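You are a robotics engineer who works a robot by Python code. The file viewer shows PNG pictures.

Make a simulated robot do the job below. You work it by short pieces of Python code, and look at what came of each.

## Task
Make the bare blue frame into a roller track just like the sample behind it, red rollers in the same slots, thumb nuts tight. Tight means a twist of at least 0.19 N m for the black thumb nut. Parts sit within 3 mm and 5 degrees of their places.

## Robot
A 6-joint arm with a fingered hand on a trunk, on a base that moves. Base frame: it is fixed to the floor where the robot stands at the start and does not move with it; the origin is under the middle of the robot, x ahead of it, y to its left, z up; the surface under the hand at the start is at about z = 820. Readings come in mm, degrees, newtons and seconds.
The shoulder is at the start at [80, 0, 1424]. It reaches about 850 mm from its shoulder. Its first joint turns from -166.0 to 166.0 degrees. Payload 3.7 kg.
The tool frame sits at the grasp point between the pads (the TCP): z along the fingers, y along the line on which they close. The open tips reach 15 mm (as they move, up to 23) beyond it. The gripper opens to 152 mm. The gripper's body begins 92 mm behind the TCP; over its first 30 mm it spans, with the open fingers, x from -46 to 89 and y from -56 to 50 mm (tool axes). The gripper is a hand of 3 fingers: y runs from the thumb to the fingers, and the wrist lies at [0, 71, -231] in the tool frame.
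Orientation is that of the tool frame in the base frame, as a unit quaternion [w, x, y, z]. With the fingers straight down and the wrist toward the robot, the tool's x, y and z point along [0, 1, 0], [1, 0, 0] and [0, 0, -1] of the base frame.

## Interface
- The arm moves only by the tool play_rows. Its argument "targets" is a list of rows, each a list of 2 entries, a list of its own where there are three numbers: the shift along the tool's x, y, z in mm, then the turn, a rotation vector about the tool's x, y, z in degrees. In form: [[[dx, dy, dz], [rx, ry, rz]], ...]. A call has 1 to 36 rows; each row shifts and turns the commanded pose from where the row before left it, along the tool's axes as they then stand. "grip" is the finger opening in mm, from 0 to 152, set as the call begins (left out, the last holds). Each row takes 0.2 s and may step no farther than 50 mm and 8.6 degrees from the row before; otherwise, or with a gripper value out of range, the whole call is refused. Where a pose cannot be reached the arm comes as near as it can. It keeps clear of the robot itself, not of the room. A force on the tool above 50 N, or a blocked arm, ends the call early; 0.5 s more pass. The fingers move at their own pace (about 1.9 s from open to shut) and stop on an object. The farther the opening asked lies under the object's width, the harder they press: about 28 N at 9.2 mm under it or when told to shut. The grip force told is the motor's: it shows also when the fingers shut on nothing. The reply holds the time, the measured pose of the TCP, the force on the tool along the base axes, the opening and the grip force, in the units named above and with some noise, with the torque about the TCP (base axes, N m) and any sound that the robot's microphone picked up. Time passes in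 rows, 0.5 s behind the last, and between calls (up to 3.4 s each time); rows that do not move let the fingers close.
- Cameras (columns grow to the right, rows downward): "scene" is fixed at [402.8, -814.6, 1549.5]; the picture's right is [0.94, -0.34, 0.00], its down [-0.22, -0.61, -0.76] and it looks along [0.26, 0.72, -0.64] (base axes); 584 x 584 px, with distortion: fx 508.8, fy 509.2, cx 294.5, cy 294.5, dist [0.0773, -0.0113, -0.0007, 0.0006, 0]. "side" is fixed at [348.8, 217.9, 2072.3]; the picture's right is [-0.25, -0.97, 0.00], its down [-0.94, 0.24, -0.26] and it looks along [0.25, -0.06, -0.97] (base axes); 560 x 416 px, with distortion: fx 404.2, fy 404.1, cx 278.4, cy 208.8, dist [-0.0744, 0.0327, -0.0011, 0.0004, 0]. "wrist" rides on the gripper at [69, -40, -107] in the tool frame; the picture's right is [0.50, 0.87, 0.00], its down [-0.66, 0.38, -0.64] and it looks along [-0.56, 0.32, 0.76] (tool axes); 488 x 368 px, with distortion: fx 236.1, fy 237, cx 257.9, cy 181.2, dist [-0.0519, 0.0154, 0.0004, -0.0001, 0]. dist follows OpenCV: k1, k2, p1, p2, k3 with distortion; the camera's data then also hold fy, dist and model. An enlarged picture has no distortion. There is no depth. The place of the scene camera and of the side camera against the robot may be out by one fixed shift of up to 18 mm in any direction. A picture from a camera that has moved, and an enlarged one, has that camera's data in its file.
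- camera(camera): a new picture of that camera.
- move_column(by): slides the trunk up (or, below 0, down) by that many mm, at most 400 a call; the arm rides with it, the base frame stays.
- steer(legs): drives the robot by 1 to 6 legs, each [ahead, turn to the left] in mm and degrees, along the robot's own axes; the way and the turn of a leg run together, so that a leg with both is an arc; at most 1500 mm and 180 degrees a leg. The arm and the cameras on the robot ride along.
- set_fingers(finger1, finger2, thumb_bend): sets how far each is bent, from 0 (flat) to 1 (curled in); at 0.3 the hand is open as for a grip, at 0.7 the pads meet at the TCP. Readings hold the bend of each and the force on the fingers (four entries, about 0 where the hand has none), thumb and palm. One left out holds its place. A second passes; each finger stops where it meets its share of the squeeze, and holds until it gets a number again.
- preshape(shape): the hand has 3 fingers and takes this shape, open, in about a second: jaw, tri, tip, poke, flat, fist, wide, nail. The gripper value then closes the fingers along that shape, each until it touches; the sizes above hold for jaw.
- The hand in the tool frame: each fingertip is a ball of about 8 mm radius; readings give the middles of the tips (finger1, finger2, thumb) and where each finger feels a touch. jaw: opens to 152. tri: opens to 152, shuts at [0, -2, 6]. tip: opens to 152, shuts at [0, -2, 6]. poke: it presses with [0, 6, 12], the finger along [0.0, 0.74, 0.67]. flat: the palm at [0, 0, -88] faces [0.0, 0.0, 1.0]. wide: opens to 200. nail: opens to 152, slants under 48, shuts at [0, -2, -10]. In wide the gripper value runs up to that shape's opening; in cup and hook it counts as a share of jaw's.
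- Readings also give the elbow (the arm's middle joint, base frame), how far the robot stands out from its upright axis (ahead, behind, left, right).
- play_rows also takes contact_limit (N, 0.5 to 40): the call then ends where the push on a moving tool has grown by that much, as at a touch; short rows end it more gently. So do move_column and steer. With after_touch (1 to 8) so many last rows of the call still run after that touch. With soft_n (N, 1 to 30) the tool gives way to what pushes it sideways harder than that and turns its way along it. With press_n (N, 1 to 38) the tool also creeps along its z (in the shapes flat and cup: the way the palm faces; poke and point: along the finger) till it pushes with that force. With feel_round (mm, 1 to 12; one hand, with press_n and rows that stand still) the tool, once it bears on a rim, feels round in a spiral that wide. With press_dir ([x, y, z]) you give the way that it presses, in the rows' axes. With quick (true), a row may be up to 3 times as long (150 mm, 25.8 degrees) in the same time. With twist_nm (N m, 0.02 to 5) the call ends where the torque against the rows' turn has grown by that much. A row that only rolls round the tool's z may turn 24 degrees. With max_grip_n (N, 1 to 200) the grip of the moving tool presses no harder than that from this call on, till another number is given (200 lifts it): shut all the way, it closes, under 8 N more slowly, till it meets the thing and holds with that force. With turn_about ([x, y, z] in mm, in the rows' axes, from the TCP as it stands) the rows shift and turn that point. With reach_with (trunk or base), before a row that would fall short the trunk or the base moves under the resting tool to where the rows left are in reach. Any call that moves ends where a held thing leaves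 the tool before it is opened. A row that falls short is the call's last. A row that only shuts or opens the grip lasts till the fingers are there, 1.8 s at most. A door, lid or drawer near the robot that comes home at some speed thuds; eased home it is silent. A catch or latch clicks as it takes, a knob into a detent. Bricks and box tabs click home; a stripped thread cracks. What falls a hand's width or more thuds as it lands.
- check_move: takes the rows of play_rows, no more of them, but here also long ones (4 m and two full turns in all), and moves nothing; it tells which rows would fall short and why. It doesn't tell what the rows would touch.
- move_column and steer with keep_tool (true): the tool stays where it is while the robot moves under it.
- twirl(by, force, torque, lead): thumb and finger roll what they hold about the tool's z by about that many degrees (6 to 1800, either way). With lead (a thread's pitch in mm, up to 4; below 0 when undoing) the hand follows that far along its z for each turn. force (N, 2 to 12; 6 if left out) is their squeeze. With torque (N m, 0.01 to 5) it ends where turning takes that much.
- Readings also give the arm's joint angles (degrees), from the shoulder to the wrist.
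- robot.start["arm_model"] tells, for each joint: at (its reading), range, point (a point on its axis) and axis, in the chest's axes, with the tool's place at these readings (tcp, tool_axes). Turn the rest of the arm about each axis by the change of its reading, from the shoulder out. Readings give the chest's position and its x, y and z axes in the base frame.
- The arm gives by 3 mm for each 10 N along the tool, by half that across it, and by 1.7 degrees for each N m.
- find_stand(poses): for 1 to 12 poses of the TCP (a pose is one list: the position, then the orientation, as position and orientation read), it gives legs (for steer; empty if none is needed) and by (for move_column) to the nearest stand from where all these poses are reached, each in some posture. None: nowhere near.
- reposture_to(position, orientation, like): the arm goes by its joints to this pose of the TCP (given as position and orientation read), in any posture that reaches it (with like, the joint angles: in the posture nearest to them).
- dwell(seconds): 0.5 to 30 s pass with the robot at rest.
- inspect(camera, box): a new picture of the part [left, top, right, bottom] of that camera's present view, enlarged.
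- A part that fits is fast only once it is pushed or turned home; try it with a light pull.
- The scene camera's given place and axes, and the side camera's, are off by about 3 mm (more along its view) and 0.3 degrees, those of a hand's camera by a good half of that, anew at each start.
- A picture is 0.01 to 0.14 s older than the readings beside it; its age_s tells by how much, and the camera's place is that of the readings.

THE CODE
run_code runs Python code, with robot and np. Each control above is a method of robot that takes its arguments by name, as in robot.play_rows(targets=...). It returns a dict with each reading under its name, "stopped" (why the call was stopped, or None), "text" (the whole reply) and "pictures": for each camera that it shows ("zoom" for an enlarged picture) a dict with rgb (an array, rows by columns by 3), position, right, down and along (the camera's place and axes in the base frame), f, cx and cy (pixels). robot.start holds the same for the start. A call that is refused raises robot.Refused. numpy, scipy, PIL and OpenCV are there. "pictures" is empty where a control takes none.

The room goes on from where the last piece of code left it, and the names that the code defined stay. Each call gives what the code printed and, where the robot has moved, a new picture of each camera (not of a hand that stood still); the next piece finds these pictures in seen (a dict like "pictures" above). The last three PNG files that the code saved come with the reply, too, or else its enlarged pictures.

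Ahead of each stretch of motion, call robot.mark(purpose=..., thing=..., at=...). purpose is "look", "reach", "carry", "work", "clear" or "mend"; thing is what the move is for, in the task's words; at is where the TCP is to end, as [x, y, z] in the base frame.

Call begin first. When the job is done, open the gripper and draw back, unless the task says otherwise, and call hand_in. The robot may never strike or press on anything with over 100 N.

Request:
begin()

```text
The code runs in /workdir/runs/start0.
time_s: 0.0
position: [517.7, 302.5, 1071.9]
orientation: [-0.001, 0.707, 0.707, -0.001]
ft_force: [-0.1, 0.3, 0.2]
moment: [0.02, 0.02, 0.0]
gripper_width: 151.9
finger_force: 0.1
shape: jaw
bend: [0.3, 0.3, 0.3]
finger forces: [0.1, 0.0, 0.1, 0.0, 0.1, 0.0]
fingertips: [[72.7, 42.1, 6.5], [-73.0, 41.2, 5.7], [0.0, -84.0, 5.5]]
joint angles: [-30.7, 77.5, 0.0, 2.3, 21.1, -114.1, 33.4]
elbow: [374.7, 174.5, 1388.0]
trunk travel left (down, up): [-785.0, 55.0]
robot x, y, heading: [-1.7, 0.6, -0.3]
stands out: [651.0, 268.0, 398.0, 304.0]
chest position: [-0.3, 0.3, 1424.6]
chest axes: [[1.0, 0.0, 0.0], [0.0, 1.0, -0.0001], [0.0, 0.0001, 1.0]]
at 0 s; pictures: scene, wrist, side
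```

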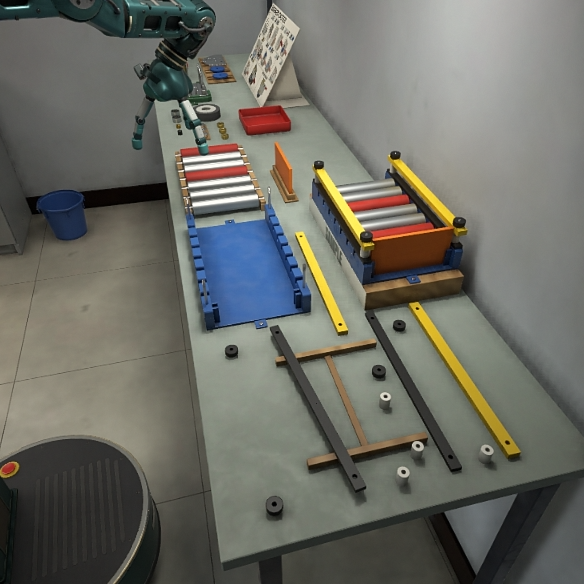

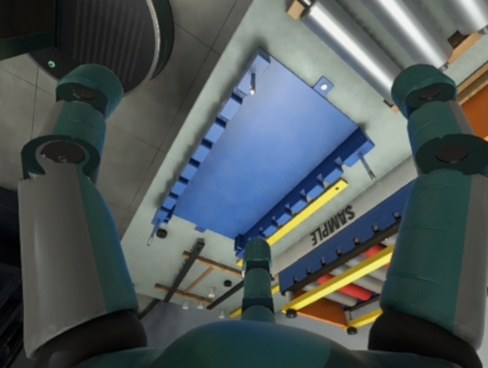

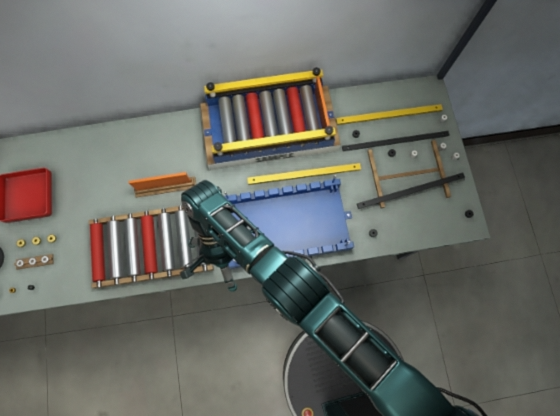

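```python
import numpy as np, cv2, json
from PIL import Image
print({k:(v if k not in('pictures','text') else None) for k,v in robot.start.items()})
for k,v in robot.start['pictures'].items():
    print(k,{a:b for a,b in v.items() if a!='rgb'})
r=robot.inspect(camera='scene',box=[300,140,480,320])
print(r['text'])
z=r['pictures']['zoom']; print({a:b for a,b in z.items() if a!='rgb'}, z['rgb'].shape)
r=robot.inspect(camera='side',box=[190,55,350,175])
r=robot.inspect(camera='scene',box=[165,180,345,360])
```

```text
{'stopped': None, 'text': None, 'time_s': 0.0, 'position': [517.7, 302.5, 1071.9], 'orientation': [-0.001, 0.707, 0.707, -0.001], 'ft_force': [-0.1, 0.3, 0.2], 'moment': [0.02, 0.02, 0.0], 'gripper_width': 151.9, 'finger_force': 0.1, 'shape': 'jaw', 'bend': [0.3, 0.3, 0.3], 'finger forces': [0.1, 0.0, 0.1, 0.0, 0.1, 0.0], 'fingertips': [[72.7, 42.1, 6.5], [-73.0, 41.2, 5.7], [0.0, -84.0, 5.5]], 'joint angles': [-30.7, 77.5, 0.0, 2.3, 21.1, -114.1, 33.4], 'elbow': [374.7, 174.5, 1388.0], 'trunk travel left (down, up)': [-785.0, 55.0], 'robot x, y, heading': [-1.7, 0.6, -0.3], 'stands out': [651.0, 268.0, 398.0, 304.0], 'chest position': [-0.3, 0.3, 1424.6], 'chest axes': [[1.0, 0.0, 0.0], [0.0, 1.0, -0.0001], [0.0, 0.0001, 1.0]], 'pictures': None, 'arm_model': {'at': [-30.68, 77.45, 0.0, 2.29, 21.06, -114.12, 33.37], 'range': [[-164.0, 164.0], [-66.0, 124.0], [0.0, 0.0], [2.0, 147.0], [-164.0, 164.0], [-115.0, 55.0], [-172.0, 172.0]], 'point': [[79.9, -0.2, 98.3], [79.9, -0.2, 0.1], [165.9, 50.8, -22.2], [373.0, 173.7, -39.8], [438.5, 212.6, -89.2], [589.1, 301.9, -120.9], [544.1, 301.9, -174.5]], 'axis': [[0.0, 0.0001, -1.0], [0.5102, -0.86, -0.0001], [0.0, 0.0, 0.0], [0.5102, -0.86, -0.0001], [0.8463, 0.5021, -0.1779], [0.4212, -0.8352, -0.3536], [-0.6435, -0.0004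, -0.7654]], 'slides': [False, False, False, False, False, False, False], 'tcp': [518.2, 301.8, -351.4], 'tool_axes': [[-0.0002, 1.0, -0.0004], [1.0, 0.0002, -0.0009], [-0.0009, -0.0004, -1.0]]}}
scene {'position': array([ 402.8, -814.6, 1549.5]), 'right': array([ 0.9405, -0.3397,  0.    ]), 'down': array([-0.2188, -0.6059, -0.7648]), 'along': array([ 0.2598,  0.7194, -0.6442]), 'f': 508.8, 'cx': 294.5, 'cy': 294.5, 'fy': 509.2, 'dist': array([ 0.0773, -0.0113, -0.0007,  0.0006,  0.    ]), 'model': 'radial', 'age_s': 0.021}
wrist {'position': array([ 478.3,  370.4, 1179.8]), 'right': array([ 8.657e-01,  5.005e-01, -7.000e-04]), 'down': array([ 0.3839, -0.6632,  0.6425]), 'along': array([ 0.3212, -0.5565, -0.7663]), 'f': 236.1, 'cx': 257.9, 'cy': 181.2, 'fy': 237.0, 'dist': array([-0.0519,  0.0154,  0.0004, -0.0001,  0.    ]), 'model': 'radial', 'age_s': 0.014}
side {'position': array([ 348.8,  217.9, 2072.3]), 'right': array([-0.2463, -0.9692,  0.    ]), 'down': array([-0.9368,  0.238 , -0.2563]), 'along': array([ 0.2484, -0.0631, -0.9666]), 'f': 404.2, 'cx': 278.4, 'cy': 208.8, 'fy': 404.1, 'dist': array([-0.0744,  0.0327, -0.0011,  0.0004,  0.    ]), 'model': 'radial', 'age_s': 0.045}
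3.27 times; it has an f, cx and cy of its own
{'position': array([ 402.8, -814.6, 1549.5]), 'right': array([ 0.9405, -0.3397,  0.    ]), 'down': array([-0.2188, -0.6059, -0.7648]), 'along': array([ 0.2598,  0.7194, -0.6442]), 'f': 1663.0, 'cx': -16.9, 'cy': 500.7, 'age_s': 0.021} (584, 584, 3)
at 0 s; pictures: 002_zoom.png, 003_zoom.png, 004_zoom.png
```

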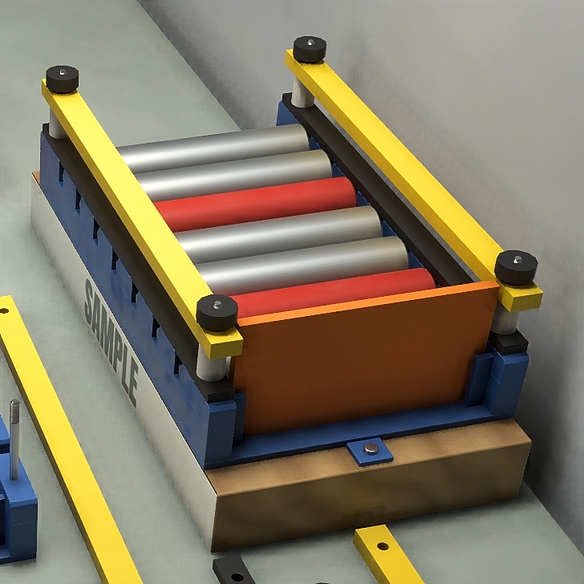

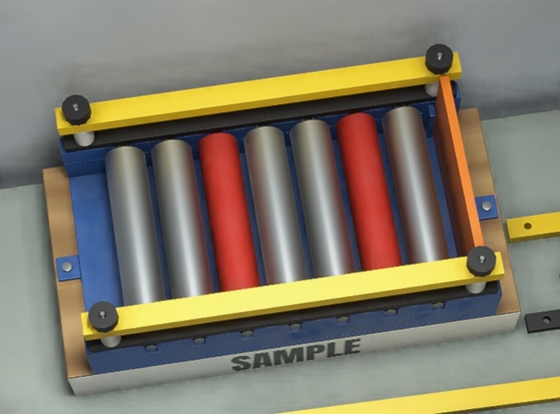

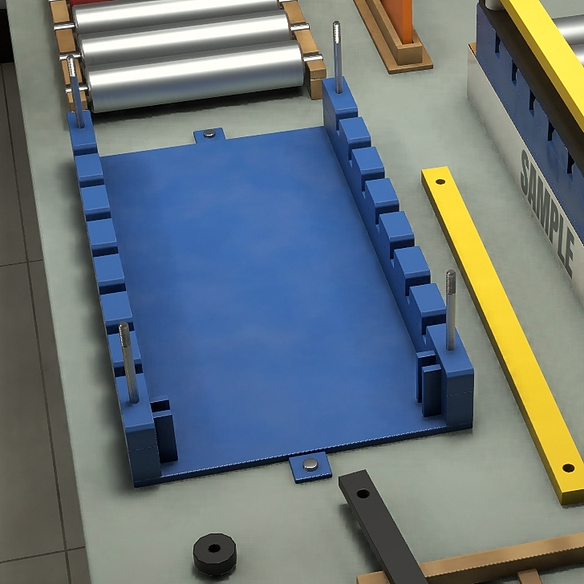

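```python
r=robot.inspect(camera='scene',box=[215,300,455,540])
r=robot.inspect(camera='scene',box=[165,100,315,250])
r=robot.inspect(camera='side',box=[325,95,495,240])
```

```text
at 0 s; pictures: 005_zoom.png, 006_zoom.png, 007_zoom.png
```

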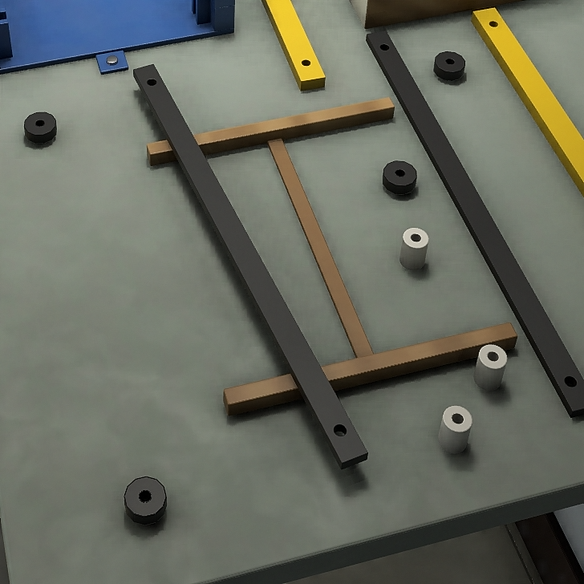

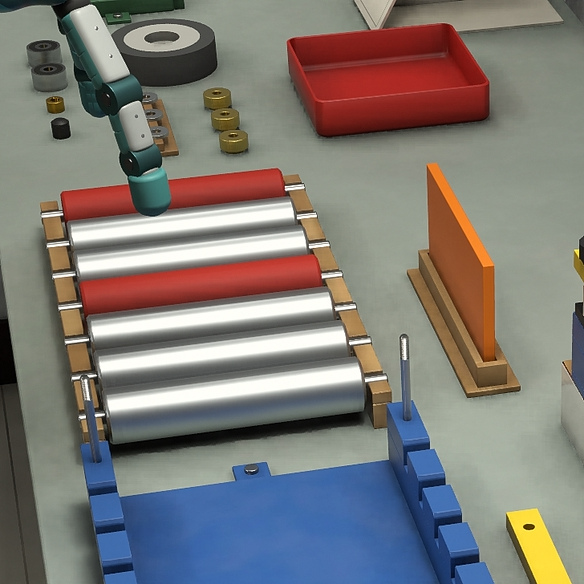

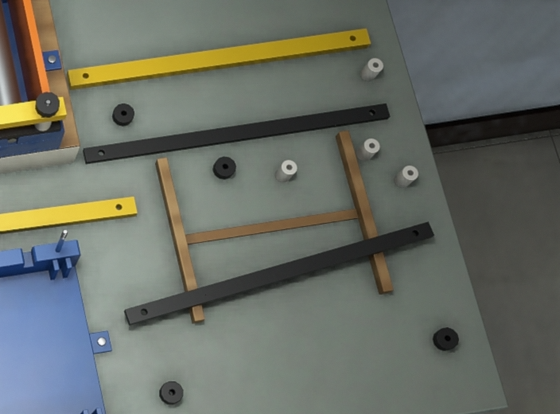

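```python
r=robot.inspect(camera='side',box=[75,165,235,300])
r=robot.inspect(camera='scene',box=[215,0,325,110])
r=robot.inspect(camera='side',box=[215,150,375,270])
```

```text
at 0 s; pictures: 008_zoom.png, 009_zoom.png, 010_zoom.png
```

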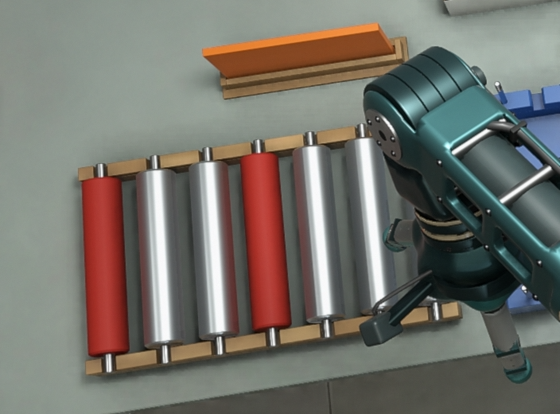

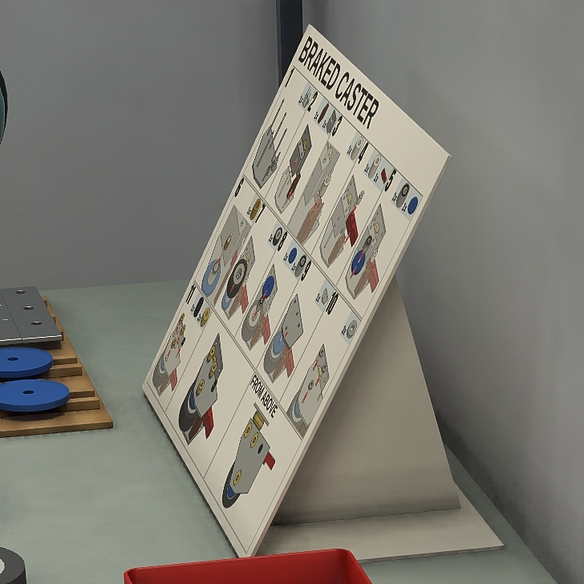

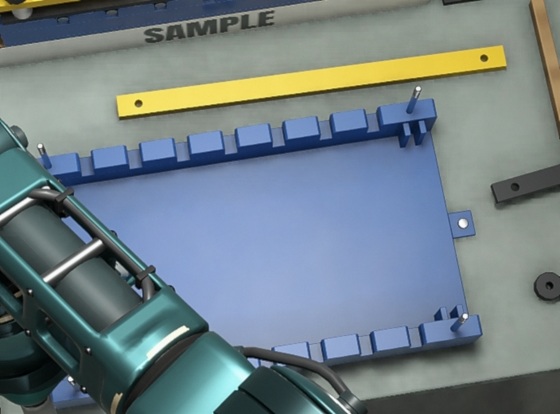

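```python
from scipy.spatial.transform import Rotation as Rot
from scipy.optimize import least_squares
np.set_printoptions(precision=2,suppress=True,linewidth=160)
Z={}
def zoom(name,cam,box):
    r=robot.inspect(camera=cam,box=list(box)); Z[name]=r['pictures']['zoom']; return Z[name]
def zc(name,cam,u,v,w=97):
    H={'scene':1.0,'side':416/560,'wrist':368/488}[cam]
    W0,H0={'scene':(584,584),'side':(560,416),'wrist':(488,368)}[cam]
    h=w*H
    l=min(max(u-w/2,0),W0-w); t=min(max(v-h/2,0),H0-h)
    return zoom(name,cam,[int(round(l)),int(round(t)),int(round(l+w)),int(round(t+h))])
def Kof(c): return np.array([[c['f'],0,c['cx']],[0,c.get('fy',c['f']),c['cy']],[0,0,1.]])
def Rof(c):
    M=np.array([c['right'],c['down'],c['along']],float); U,_,Vt=np.linalg.svd(M); return U@Vt
def ray(c,u,v):
    d=np.array(c.get('dist',np.zeros(5)),float)
    p=cv2.undistortPointsIter(np.array([[[u,v]]],float),Kof(c),d,None,None,(3,50,1e-9))[0,0] if np.any(d) else np.array([(u-c['cx'])/c['f'],(v-c['cy'])/c.get('fy',c['f'])])
    w=Rof(c).T@np.array([p[0],p[1],1.]); return np.array(c['position'],float),w/np.linalg.norm(w)
def proj(c,P):
    P=np.atleast_2d(np.array(P,float)); q=(P-c['position'])@Rof(c).T
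    d=np.array(c.get('dist',np.zeros(5)),float)
    uv,_=cv2.projectPoints(q,np.zeros(3),np.zeros(3),Kof(c),d); uv=uv[:,0]
    return uv[0] if len(uv)==1 else uv
def onz(c,u,v,z):
    o,d=ray(c,u,v); return o+d*(z-o[2])/d[2]
def tri(*obs):
    A=np.zeros((3,3));b=np.zeros(3);rs=[]
    for c,u,v in obs:
        o,d=ray(c,u,v);M=np.eye(3)-np.outer(d,d);A+=M;b+=M@o;rs.append((o,M))
    P=np.linalg.solve(A,b); return P,[round(float(np.linalg.norm(M@(P-o))),2) for o,M in rs]
S0=robot.start['pictures']
zc('sc_s1','scene',372,255,97)
zc('sc_s2','scene',445,240,97)
zc('sc_s3','scene',355,185,110)
```

```text
at 0 s; pictures: 011_zoom.png, 012_zoom.png, 013_zoom.png
```

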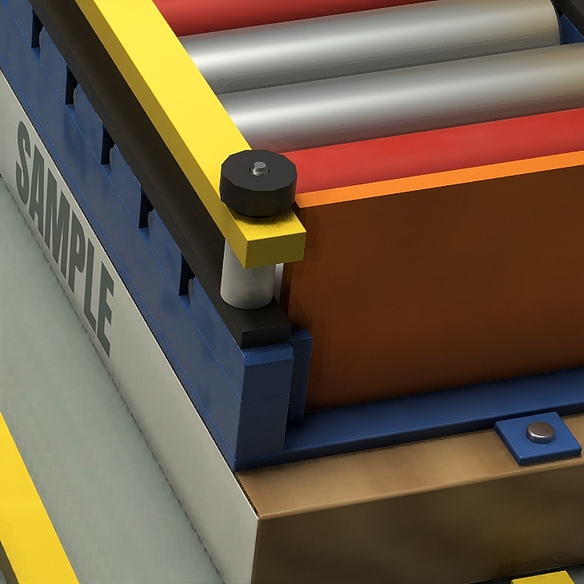

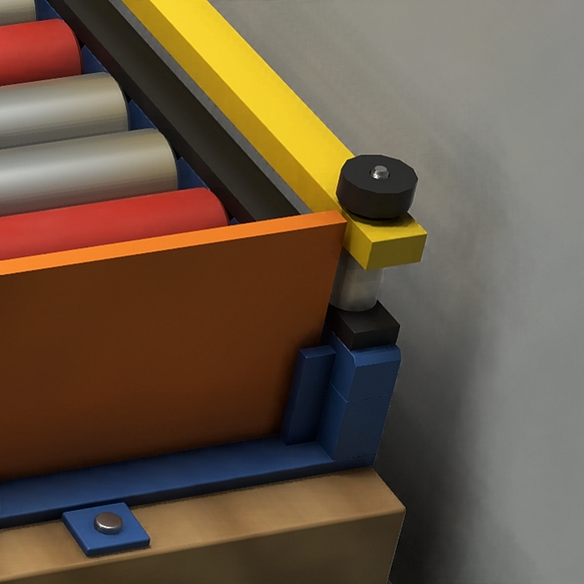

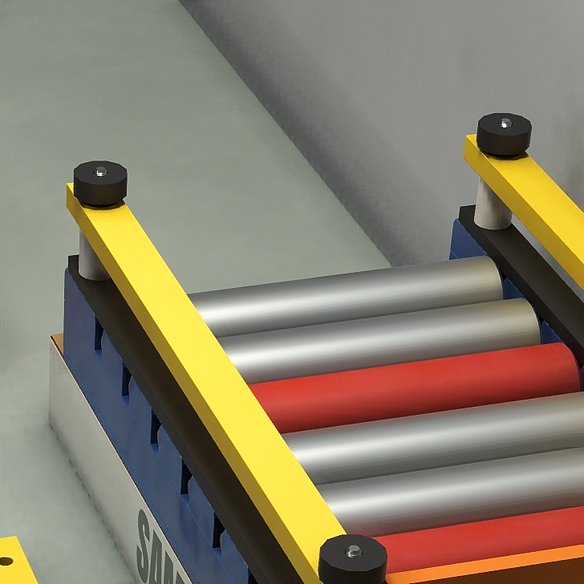

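```python
zc('sc_f1','scene',225,300,97)
zc('sc_f2','scene',295,290,97)
zc('sc_f3','scene',228,220,100)
```

```text
at 0 s; pictures: 014_zoom.png, 015_zoom.png, 016_zoom.png
```

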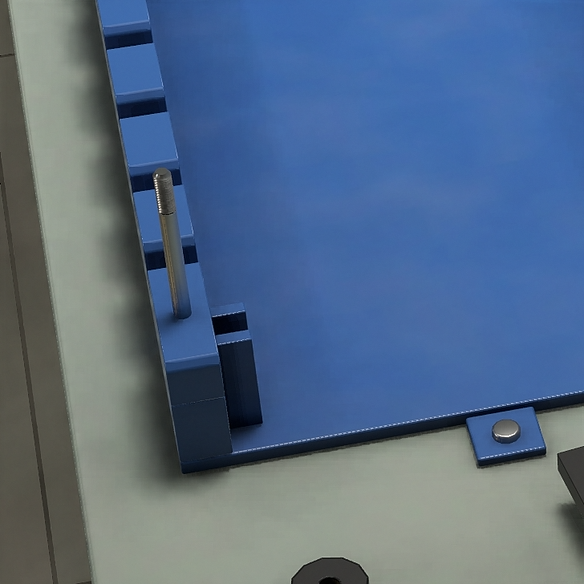

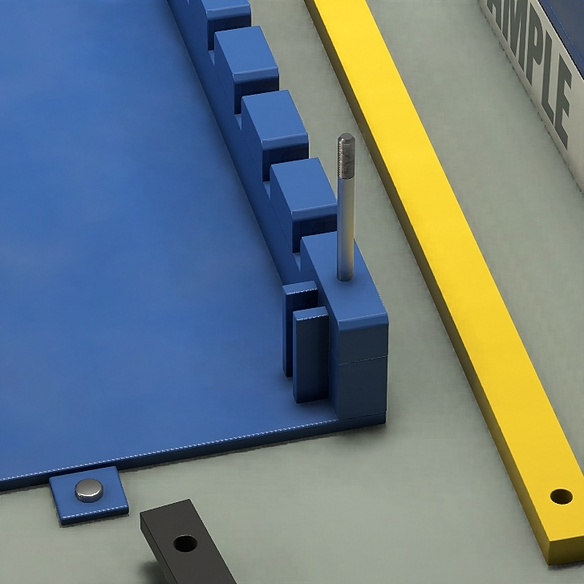

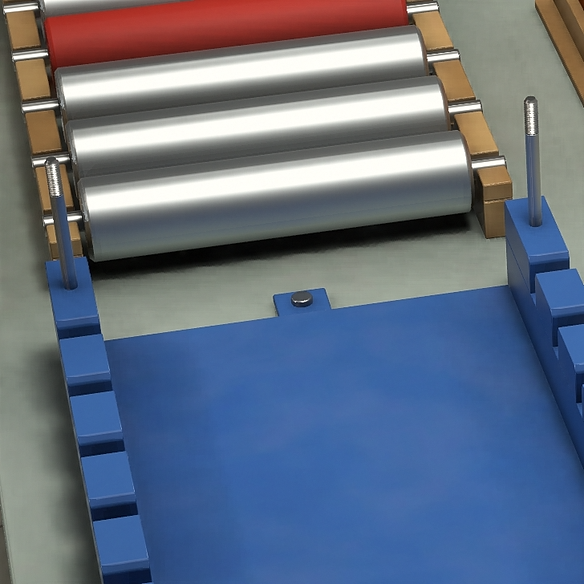

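```python
zc('sd_f1','side',325,235,93)
zc('sd_f2','side',325,190,93)
zc('sd_f3','side',250,195,93)
```

```text
at 0 s; pictures: 017_zoom.png, 018_zoom.png, 019_zoom.png
```

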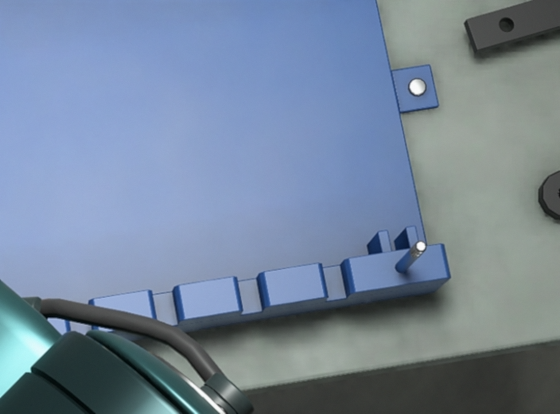

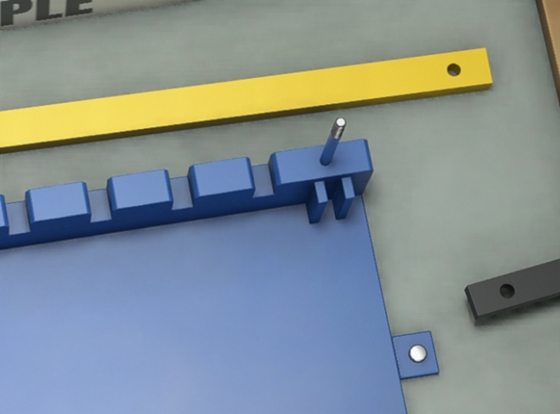

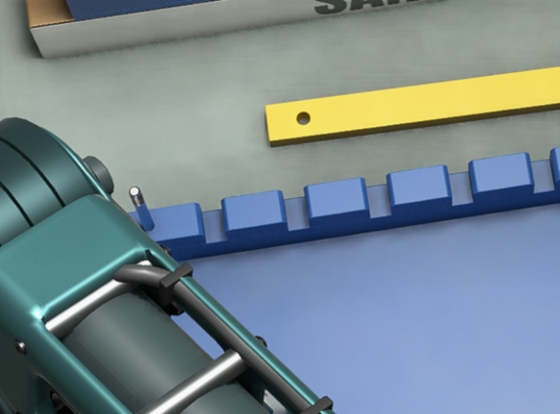

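```python
def T(*a): 
    P,e=tri(*[(Z[n],u,v) for n,u,v in a]); return P,e
print('studA top (near,-y)',T(('sc_f1',161,173),('sd_f1',421,246)))
print('studA base',T(('sc_f1',182,316),('sd_f1',401,268)))
print('studB top (far,-y)',T(('sc_f2',346,137),('sd_f2',341,122)))
print('studB base',T(('sc_f2',345,277),('sd_f2',326,161)))
print('studC top (far,+y)',T(('sc_f3',530,100),('sd_f3',134,191)))
print('studC base',T(('sc_f3',535,222),('sd_f3',147,227)))
print('screw',T(('sc_f1',506,429),('sd_f1',417,87)))
print('yel hole',T(('sc_f2',561,496),('sd_f2',454,70)))
print('blk hole',T(('sc_f2',185,543),('sd_f2',507,291)))
zoom('w0a','wrist',[215,30,395,165])
zoom('w0b','wrist',[130,170,310,305])
zc('sc_h','scene',170,115,110)
```

```text
studA top (near,-y) (array([497.86, -28.07, 935.1 ]), [1.12, 1.12])
studA base (array([497.64, -28.18, 873.67]), [1.29, 1.29])
studB top (far,-y) (array([699.44, -46.57, 935.81]), [1.27, 1.27])
studB base (array([699.43, -46.91, 874.83]), [1.57, 1.57])
studC top (far,+y) (array([729.97, 283.3 , 934.32]), [1.19, 1.19])
studC base (array([729.86, 284.33, 873.99]), [1.9, 1.9])
screw (array([595.53, -73.86, 830.48]), [1.49, 1.49])
yel hole (array([ 743.95, -138.81,  836.8 ]), [1.52, 1.52])
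blk hole (array([ 613.35, -126.46,  846.54]), [1.49, 1.49])
at 0 s; pictures: 020_zoom.png, 021_zoom.png, 022_zoom.png
```

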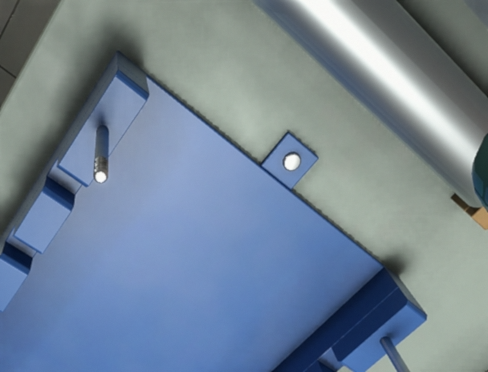

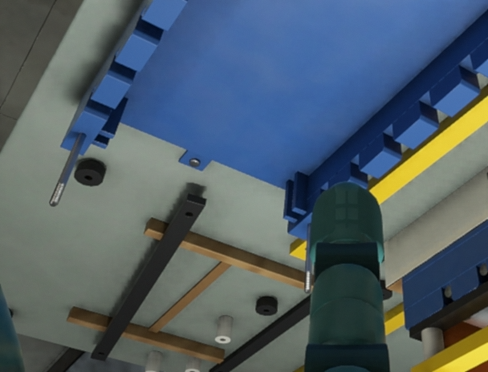

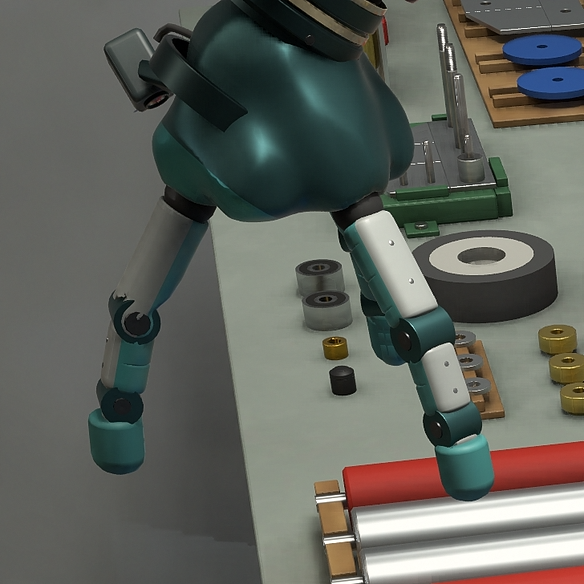

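```python
zc('sc_p1','scene',400,355,110)
zc('sc_p2','scene',425,445,150)
zc('sc_p3','scene',310,480,120)
```

```text
at 0 s; pictures: 023_zoom.png, 024_zoom.png, 025_zoom.png
```

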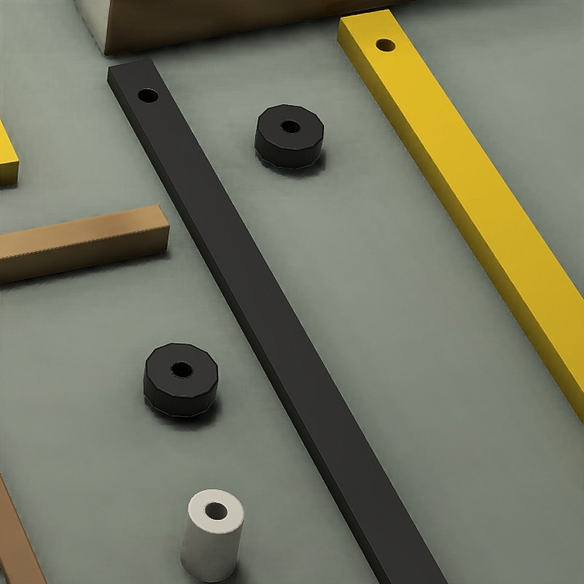

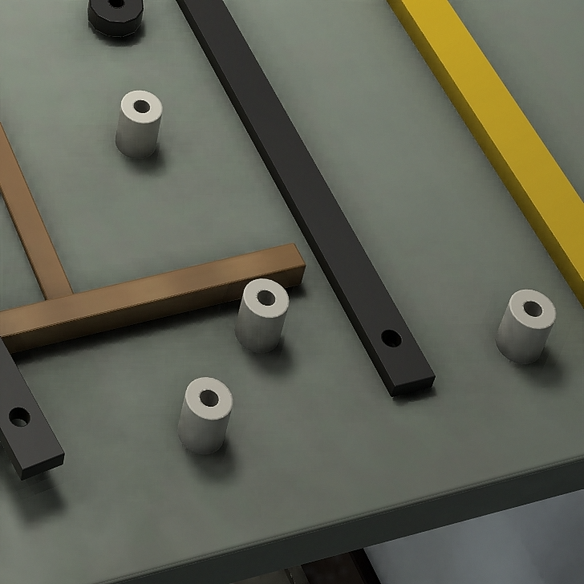

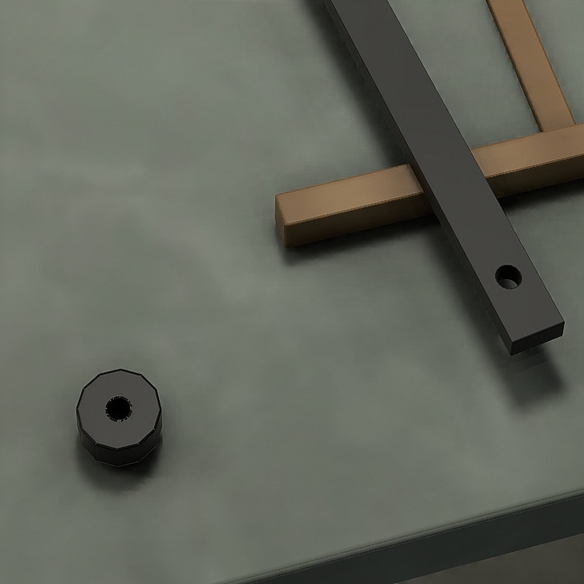

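```python
zc('sd_p1','side',370,135,93)
zc('sd_p2','side',430,135,93)
zc('sd_p3','side',420,205,130)
```

```text
at 0 s; pictures: 026_zoom.png, 027_zoom.png, 028_zoom.png
```

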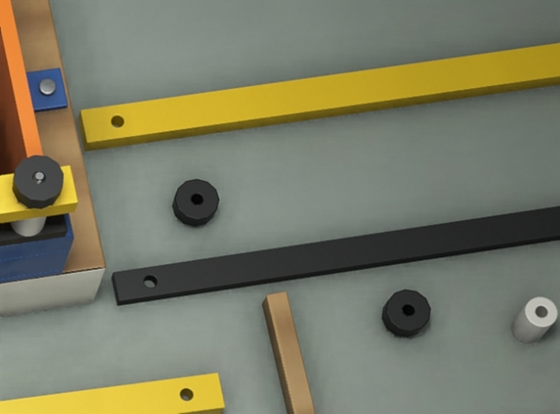

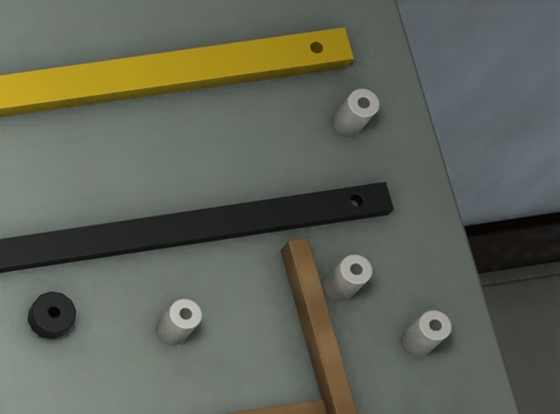

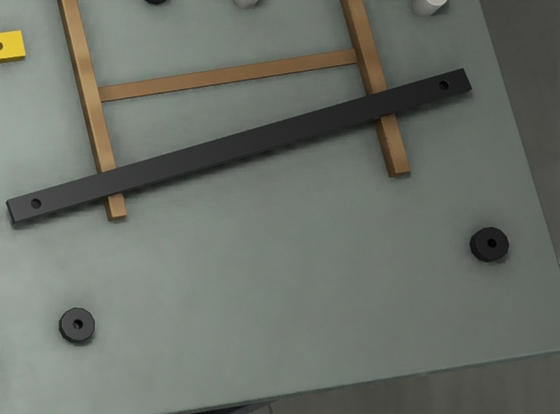

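```python
zc('sc_r1','scene',218,180,100)
zc('sc_o','scene',290,195,100)
zc('sc_n','scene',250,345,97)
```

```text
at 0 s; pictures: 029_zoom.png, 030_zoom.png, 031_zoom.png
```

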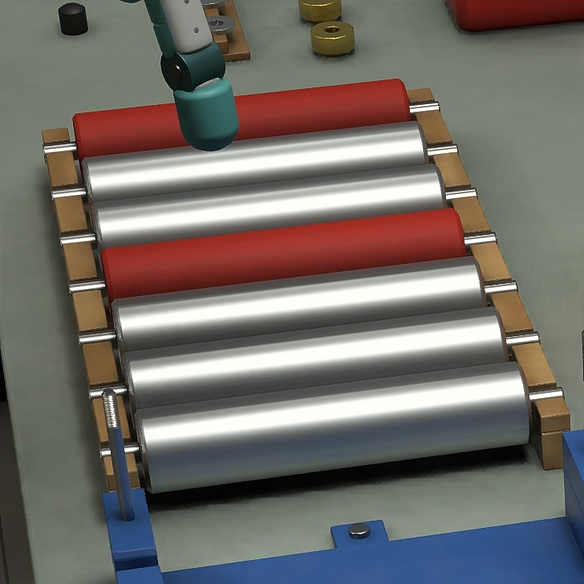

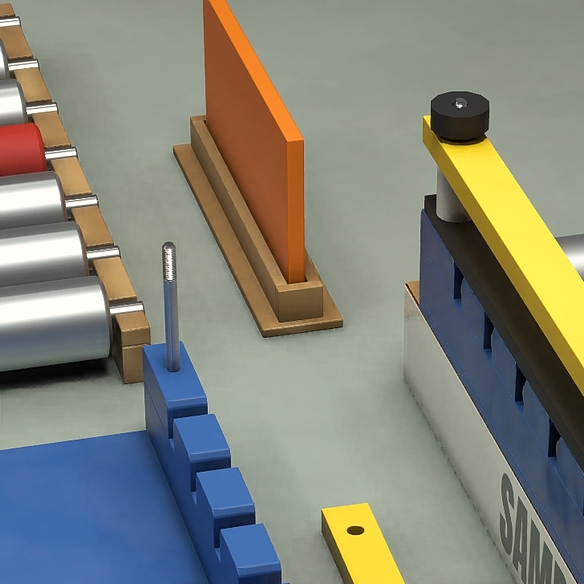

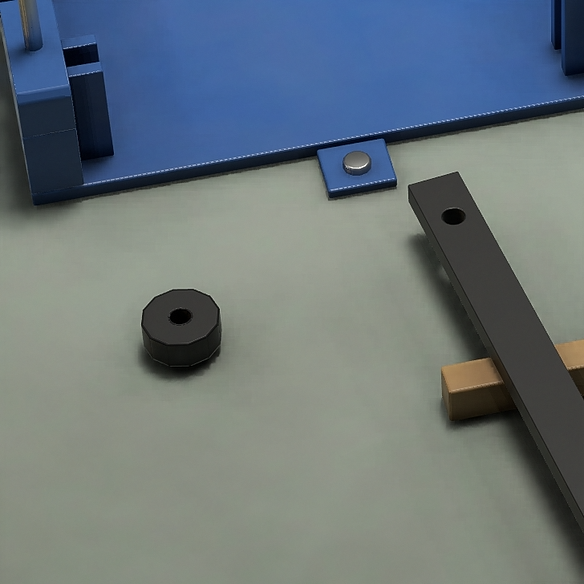

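```python
zc('sd_r1','side',130,250,115)
zc('sd_o','side',162,195,93)
zc('sd_h','side',200,265,93)
```

```text
at 0 s; pictures: 032_zoom.png, 033_zoom.png, 034_zoom.png
```

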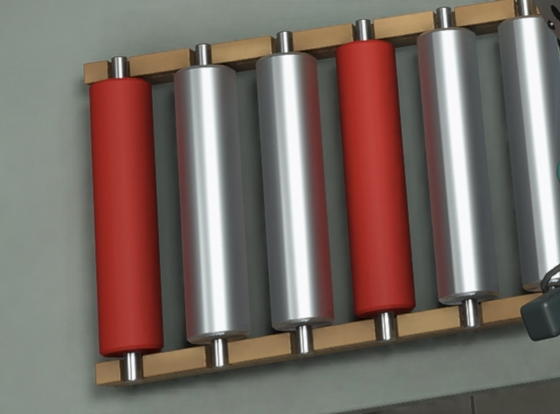

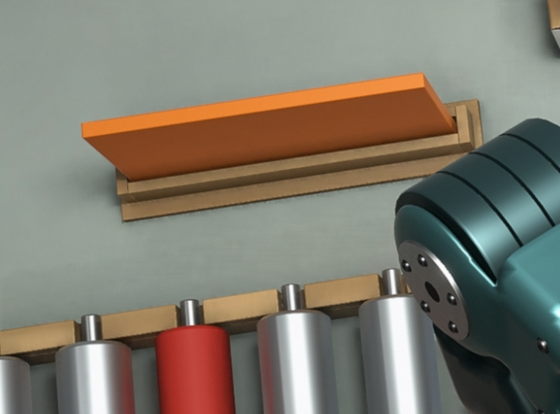

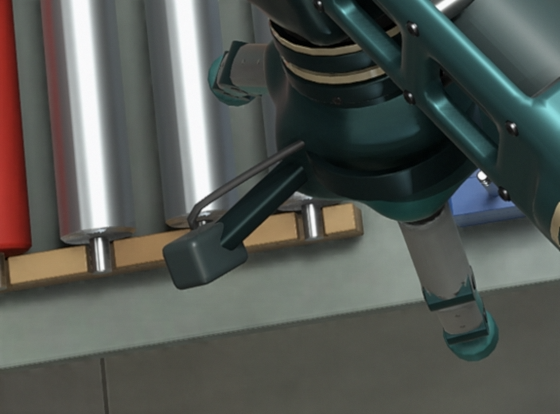

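```python
OBS={
'At':[('sc_f1',161.5,173),('sd_f1',421,246),('w0b',54,202)],
'Ab':[('sc_f1',182,315),('sd_f1',401,268)],
'Bt':[('sc_f2',346,137),('sd_f2',341,122),('w0b',307,289)],
'Bb':[('sc_f2',345,277),('sd_f2',326,161)],
'Ct':[('sc_f3',530,100),('sd_f3',134,191),('sc_o',168.5,245)],
'Cb':[('sc_f3',535,222),('sd_f3',147,227)],
'Dt':[('sc_f3',52,161),('w0a',100,177)],
'Db':[('sc_f3',69,285),('w0a',103,127)],
'scr1':[('sc_f1',506,429),('sd_f1',417,87),('w0b',195,161.5)],
'scr2':[('sc_f3',302,297),('w0a',292,161)],
'K1a':[('sc_f2',185,543),('sd_f2',507,291),('w0b',189,213)],
'K1b':[('sc_p3',508,276),('sd_p3',444,85)],
'K2a':[('sc_p1',148,95),('sd_p1',151,281)],
'K2b':[('sc_p2',391,338),('sd_p2',357,201)],
'Y1a':[('sc_o',355,530),('sd_f3',303,118)],
'Y1b':[('sc_f2',561,496),('sd_f2',454,70)],
'Y2a':[('sc_p1',385,45),('sd_p1',117.5,121)],
'N1':[('sc_n',180,316),('sd_p3',78,324),('w0b',89,177)],
'N2':[('sc_p1',182,369.5),('sd_p1',408,310),('w0b',266,307)],
'N3':[('sc_p1',290,127),('sd_p1',197,199.5)],
'N4':[('sc_p3',119,408.5),('sd_p3',491.5,243)],
'S1':[('sc_p1',216,511),('sd_p2',186,314),('w0b',224,339)],
'S2':[('sc_p2',266,297.5),('sd_p2',356,269.5)],
'S3':[('sc_p2',209,398),('sd_p2',435.5,325)],
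'S4':[('sc_p2',533,309),('sd_p2',364,103)],
'R7far':[('sc_r1',438,106),('sd_r1',119,59)],
'R7near':[('sc_r1',44,150),('sd_r1',131,380)],
'R4far':[('sc_r1',495,238),('sd_r1',363,21)],
'R4near':[('sc_r1',69,290),('sd_r1',388,340)],
'Otop1':[('sc_o',287,141),('sd_o',424,86)],
'Otop2':[('sc_o',303,140),('sd_o',423,73)],
}
zc('sc_y2','scene',490,435,97)
zc('sc_o2','scene',280,160,97)
zc('sd_s','side',310,105,93)
```

```text
at 0 s; pictures: 035_zoom.png, 036_zoom.png, 037_zoom.png
```

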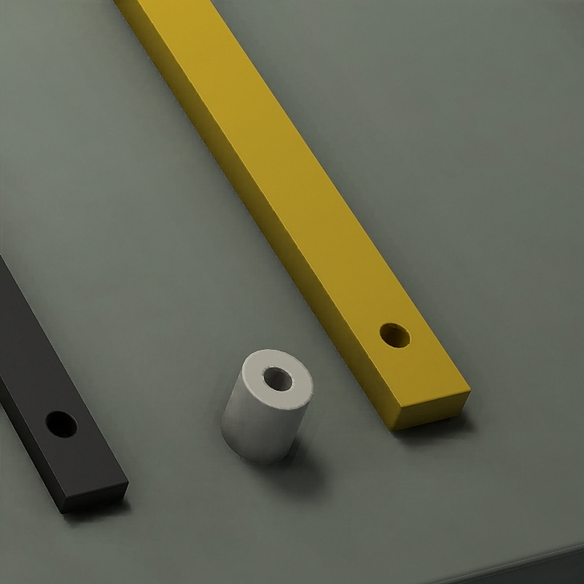

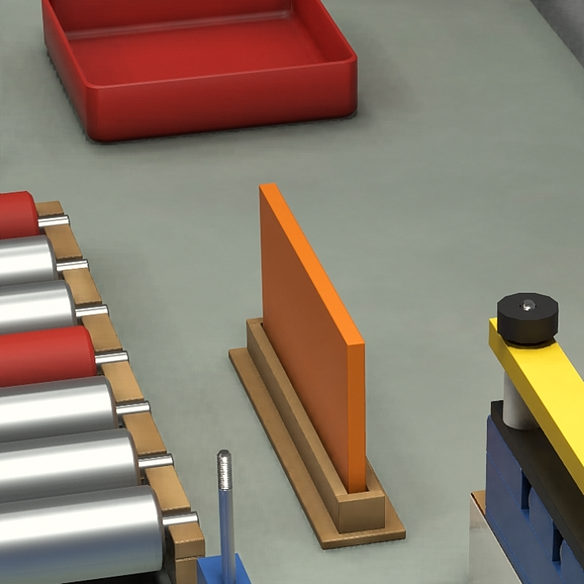

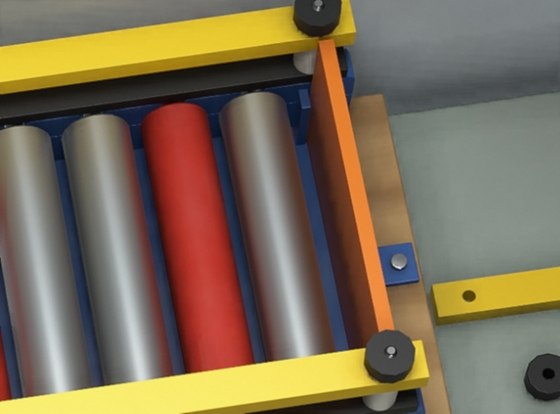

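```python
OBS['Y2b']=[('sc_y2',395,335),('sd_p2',317,47.5)]
OBS['Otop3']=[('sc_o2',259,185),('sd_o',83,137)]
OBS['Otop4']=[('sc_o2',274,183),('sd_o',81,123)]
OBS['SmA']=[('sc_s1',259,166),('sd_s',391,351)]
OBS['SmB']=[('sc_s2',380,171),('sd_s',318.5,5)]
OBS['Smscr']=[('sc_s1',540,431),('sd_s',399,261)]
def kind(n): return 'scene' if n.startswith('sc') else 'side' if n.startswith('sd') else 'wrist'
CAL={'scene':np.zeros(6),'side':np.zeros(6),'wrist':np.zeros(6),'shift':np.zeros(3)}
def corr(c,k,cal=None,extra=None):
    cal=cal or CAL; c=dict(c); R=Rof(c); p=np.array(c['position'],float); d=cal[k]
    p=p+R.T@d[:3]
    if k!='wrist': p=p+cal['shift']
    R=Rot.from_rotvec(np.radians(d[3:])).as_matrix()@R
    if extra is not None:
        p=p+extra[:3]; R=R@Rot.from_rotvec(np.radians(extra[3:])).as_matrix()
    c['position']=p; c['right'],c['down'],c['along']=R; return c
def C(n): return corr(Z[n],kind(n),extra=EX.get(n.split('_')[0] if '_' in n else n[:2]) if kind(n)=='wrist' else None)
EX={}
def grp(n): return n.split('_')[0] if '_' in n else n[:2]
def fastproj(c,P):
    q=np.array([c['right'],c['down'],c['along']])@(P-c['position'])
    x,y=q[0]/q[2],q[1]/q[2]
    if 'dist' in c and np.any(c['dist']):
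        k1,k2,p1,p2,k3=c['dist']; r2=x*x+y*y; s=1+k1*r2+k2*r2*r2
        x,y=x*s+2*p1*x*y+p2*(r2+2*x*x), y*s+p1*(r2+2*y*y)+2*p2*x*y
    return np.array([c['f']*x+c['cx'],c.get('fy',c['f'])*y+c['cy']])
KNOWN={}   # name -> (xyz, sigma xyz)
PT={}
def BA(extra_res=None,verbose=True):
    global CAL,EX
    names=list(OBS); cams=sorted({o[0] for n in names for o in OBS[n]}); G=sorted({grp(c) for c in cams if kind(c)=='wrist'})
    x0=[CAL['scene'],CAL['side'],CAL['wrist'],CAL['shift']]+[EX.get(g,np.zeros(6)) for g in G]
    for n in names:
        x0.append(PT[n] if n in PT else (KNOWN[n][0] if n in KNOWN else tri(*[(C(a),u,v) for a,u,v in OBS[n]])[0]))
    x0=np.concatenate(x0)
    def unpack(x):
        cal={'scene':x[:6],'side':x[6:12],'wrist':x[12:18],'shift':x[18:21]}
        ex={g:x[21+6*i:27+6*i] for i,g in enumerate(G)}; o=21+6*len(G)
        return cal,ex,{n:x[o+3*i:o+3*i+3] for i,n in enumerate(names)}
    def res(x):
        cal,ex,P=unpack(x); cc={c:corr(Z[c],kind(c),cal,ex.get(grp(c)) if kind(c)=='wrist' else None) for c in cams}
        r=[]
        for n in names:
            for a,u,v in OBS[n]: r+=list((fastproj(cc[a],P[n])-[u,v])/1.2)
            if n in KNOWN: r+=list((P[n]-KNOWN[n][0])/KNOWN[n][1])
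        for k in('scene','side'): r+=list(cal[k]/[2,2,4,.2,.2,.2])
        r+=list(cal['wrist']/[1.2,1.2,2,.12,.12,.12]); r+=list(cal['shift']/10)
        for g in G: r+=list(ex[g]/[.4,.4,.4,.08,.08,.08])
        if extra_res: r+=list(extra_res(P))
        return np.array(r)
    s=least_squares(res,x0,loss='soft_l1',f_scale=2)
    cal,EX,P=unpack(s.x); CAL=cal; PT.update(P)
    if verbose:
        for k in CAL: print(k,CAL[k])
        for n in names: print(n,P[n],[ (a,tuple(np.round(fastproj(C(a),P[n])-[u,v],1).tolist())) for a,u,v in OBS[n]] if verbose>1 else '')
    return s
def struct(P):
    r=[]
    for a,b in(('At','Ab'),('Bt','Bb'),('Ct','Cb'),('Dt','Db')): r+=list((P[a]-P[b])[:2]/0.5)
    for g in(['At','Bt','Ct','Dt'],['Ab','Bb','Cb','Db'],['N1','N2','N3','N4'],['S1','S2','S3','S4'],['Y1a','Y1b','Y2a','Y2b'],['K2a','K2b'],['K1a','K1b'],['scr1','scr2'],['Otop1','Otop2','Otop3','Otop4']):
        zz=np.array([P[n][2] for n in g]); r+=list((zz-zz.mean())/0.3)
    return r
s=BA(struct,2)
```

```text
scene [-0.31  0.23 -0.03 -0.06  0.15 -0.09]
side [ 0.2  -0.02  0.33 -0.03 -0.08  0.01]
wrist [ 0.15  0.05 -0.21  0.04 -0.04 -0.02]
shift [-9.83 -6.53 -6.49]
At [486.47 -35.85 931.78] [('sc_f1', (0.0, 0.2)), ('sd_f1', (0.1, 0.4)), ('w0b', (-0.2, 0.1))]
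Ab [486.27 -35.94 871.41] [('sc_f1', (0.2, -0.5)), ('sd_f1', (0.1, -0.1))]
Bt [687.5  -54.1  931.87] [('sc_f2', (0.2, 1.0)), ('sd_f2', (-0.3, 0.5)), ('w0b', (0.4, 0.7))]
Bb [687.49 -54.3  871.5 ] [('sc_f2', (-0.2, 0.1)), ('sd_f2', (-0.7, -0.2))]
Ct [717.56 274.87 931.67] [('sc_f3', (0.2, -0.8)), ('sd_f3', (-0.4, 0.5)), ('sc_o', (-0.2, -0.0))]
Cb [717.47 275.21 871.53] [('sc_f3', (-0.4, 0.7)), ('sd_f3', (0.5, -1.1))]
Dt [516.62 292.85 931.71] [('sc_f3', (-0.6, -0.7)), ('w0a', (0.1, -1.3))]
Db [516.21 293.68 871.49] [('sc_f3', (0.7, 0.3)), ('w0a', (-0.4, 1.6))]
scr1 [583.72 -81.57 827.79] [('sc_f1', (-0.1, -0.0)), ('sd_f1', (0.0, -0.1)), ('w0b', (0.0, 0.0))]
scr2 [620.55 320.46 827.8 ] [('sc_f3', (-0.1, 0.1)), ('w0a', (0.1, 0.0))]
K1a [ 601.5  -134.12  843.87] [('sc_f2', (-0.2, -0.2)), ('sd_f2', (0.3, -0.2)), ('w0b', (0.2, -0.2))]
K1b [ 614.34 -463.7   843.91] [('sc_p3', (0.1, 0.1)), ('sd_p3', (-0.2, 0.3))]
K2a [ 803.64 -147.74  830.04] [('sc_p1', (0.1, 0.1)), ('sd_p1', (-0.1, 0.1))]
K2b [ 773.41 -476.    830.01] [('sc_p2', (-0.2, -0.0)), ('sd_p2', (0.1, -0.3))]
Y1a [768.39 181.68 833.69] [('sc_o', (0.1, -0.4)), ('sd_f3', (0.2, 0.2))]
Y1b [ 731.71 -146.23  833.74] [('sc_f2', (0.0, 0.1)), ('sd_f2', (-0.1, 0.0))]
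Y2a [ 902.14 -156.79  833.72] [('sc_p1', (0.3, -0.2)), ('sd_p1', (0.1, 0.6))]
N1 [ 507.34 -139.09  834.75] [('sc_n', (0.1, 0.1)), ('sd_p3', (0.1, -0.1)), ('w0b', (0.0, -1.0))]
N2 [ 749.28 -281.82  834.65] [('sc_p1', (-0.2, 0.1)), ('sd_p1', (-0.1, 0.2)), ('w0b', (0.8, 1.6))]
N3 [ 843.54 -186.53  834.68] [('sc_p1', (0.1, -0.1)), ('sd_p1', (0.1, 0.1))]
N4 [ 490.03 -458.81  834.66] [('sc_p3', (-0.0, -0.1)), ('sd_p3', (0.2, -0.1))]
S1 [ 725.93 -348.89  846.81] [('sc_p1', (-0.0, -0.0)), ('sd_p2', (-0.0, -0.5)), ('w0b', (-0.8, -1.2))]
S2 [ 727.8  -451.39  846.76] [('sc_p2', (-0.2, -0.1)), ('sd_p2', (0.2, -0.3))]
S3 [ 684.79 -482.86  846.78] [('sc_p2', (-0.0, -0.0)), ('sd_p2', (0.0, -0.0))]
S4 [ 824.62 -492.08  846.78] [('sc_p2', (-0.1, 0.0)), ('sd_p2', (0.0, -0.1))]
R7far [760.81 693.24 849.41] [('sc_r1', (-0.7, 0.3)), ('sd_r1', (-0.1, -0.9))]
R7near [549.5  713.84 848.78] [('sc_r1', (-0.0, 0.0)), ('sd_r1', (-0.0, -0.0))]
R4far [746.59 532.38 848.87] [('sc_r1', (-0.3, 0.1)), ('sd_r1', (-0.1, -0.4))]
R4near [534.09 551.65 848.52] [('sc_r1', (0.1, -0.0)), ('sd_r1', (0.0, 0.2))]
Otop1 [807.5  378.57 916.32] [('sc_o', (0.3, -0.1)), ('sd_o', (0.0, 0.3))]
Otop2 [814.82 377.57 916.26] [('sc_o', (-0.1, -0.5)), ('sd_o', (0.3, -0.1))]
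Y2b [ 870.32 -485.11  833.76] [('sc_y2', (0.1, 0.1)), ('sd_p2', (-0.3, 0.3))]
Otop3 [823.31 553.11 916.35] [('sc_o2', (0.2, 0.3)), ('sd_o', (-0.1, 0.2))]
Otop4 [830.98 552.94 916.35] [('sc_o2', (0.3, 0.1)), ('sd_o', (-0.1, 0.4))]
SmA [814.81 -65.64 982.11] [('sc_s1', (0.0, -0.0)), ('sd_s', (0.0, 0.0))]
SmB [1015.8   -84.11  981.69] [('sc_s2', (-0.3, 0.2)), ('sd_s', (0.0, -0.5))]
Smscr [ 912.05 -111.81  877.81] [('sc_s1', (0.3, -0.1)), ('sd_s', (0.0, 0.5))]
at 0 s; pictures: none, as the robot has not moved
```

```python
import time
AM=robot.start['arm_model']
q0=np.array(AM['at']); AP=np.array(AM['point']); AA=np.array(AM['axis'],float); RNG=np.array(AM['range'])
IDX=[0,1,3,4,5,6]
for i in IDX: AA[i]/=np.linalg.norm(AA[i])
TA=np.array(AM['tool_axes']).T; U,_,Vt=np.linalg.svd(TA); TA=U@Vt; TP=np.array(AM['tcp'])
def rodr(a,t):
    K=np.array([[0,-a[2],a[1]],[a[2],0,-a[0]],[-a[1],a[0],0]]); return np.eye(3)+np.sin(t)*K+(1-np.cos(t))*K@K
def fk(q,full=False):
    R=np.eye(3);t=np.zeros(3);ax=[];pt=[]
    for i in IDX:
        ax.append(R@AA[i]);pt.append(R@AP[i]+t)
        Ri=rodr(AA[i],np.radians(q[i]-q0[i])); t=t+R@(AP[i]-Ri@AP[i]); R=R@Ri
    if full: return R@TP+t,R@TA,np.array(ax),np.array(pt)
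    return R@TP+t,R@TA
def ik(p,R,q,it=60):
    q=np.array(q,float)
    for _ in range(it):
        pp,RR,ax,pt=fk(q,True)
        e=np.r_[p-pp,200*Rot.from_matrix(R@RR.T).as_rotvec()]
        if np.linalg.norm(e)<0.05: break
        J=np.r_[np.cross(ax,pp-pt).T,200*ax.T]
        dq=np.degrees(np.linalg.solve(J.T@J+25*np.eye(6),J.T@e)); dq*=min(1,20/np.abs(dq).max())
        q[IDX]+=dq; q=np.clip(q,RNG[:,0],RNG[:,1])
    return q,np.linalg.norm(e)
def Rdown(th):
    # fingers down, thumb lying toward azimuth th (deg) from the TCP
    y=-np.array([np.cos(np.radians(th)),np.sin(np.radians(th)),0]); z=np.array([0,0,-1.]); return np.array([np.cross(y,z),y,z]).T
def quat(R): 
    x,y,z,w=Rot.from_matrix(R).as_quat(); return [w,x,y,z]
print(fk(q0)[0],Rdown(180))
sc=corr(S0['scene'],'scene'); sd=corr(S0['side'],'side')
for u,v in[(222,566),(190,365),(165,200),(578,472)]: print('table',onz(sc,u,v,821.8))
for u,v in[(0,316),(489,238)]: print('table side',onz(sd,u,v,821.8))
zoom('sc_base','scene',[0,400,184,584]); zoom('sd_base','side',[270,290,440,416]); zoom('sc_arm','scene',[0,0,240,240])
```

```text
[ 518.2  301.8 -351.4] [[ 0.  1.  0.]
 [ 1. -0.  0.]
 [ 0. -0. -1.]]
table [ 400.37 -508.48  821.8 ]
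table [ 426.19 -140.15  821.8 ]
table [479.39 498.07 821.8 ]
table [ 944.43 -555.72  821.8 ]
table side [ 538.53 1039.78  821.8 ]
table side [ 400.28 -497.86  821.8 ]
at 0 s; pictures: 038_zoom.png, 039_zoom.png, 040_zoom.png
```

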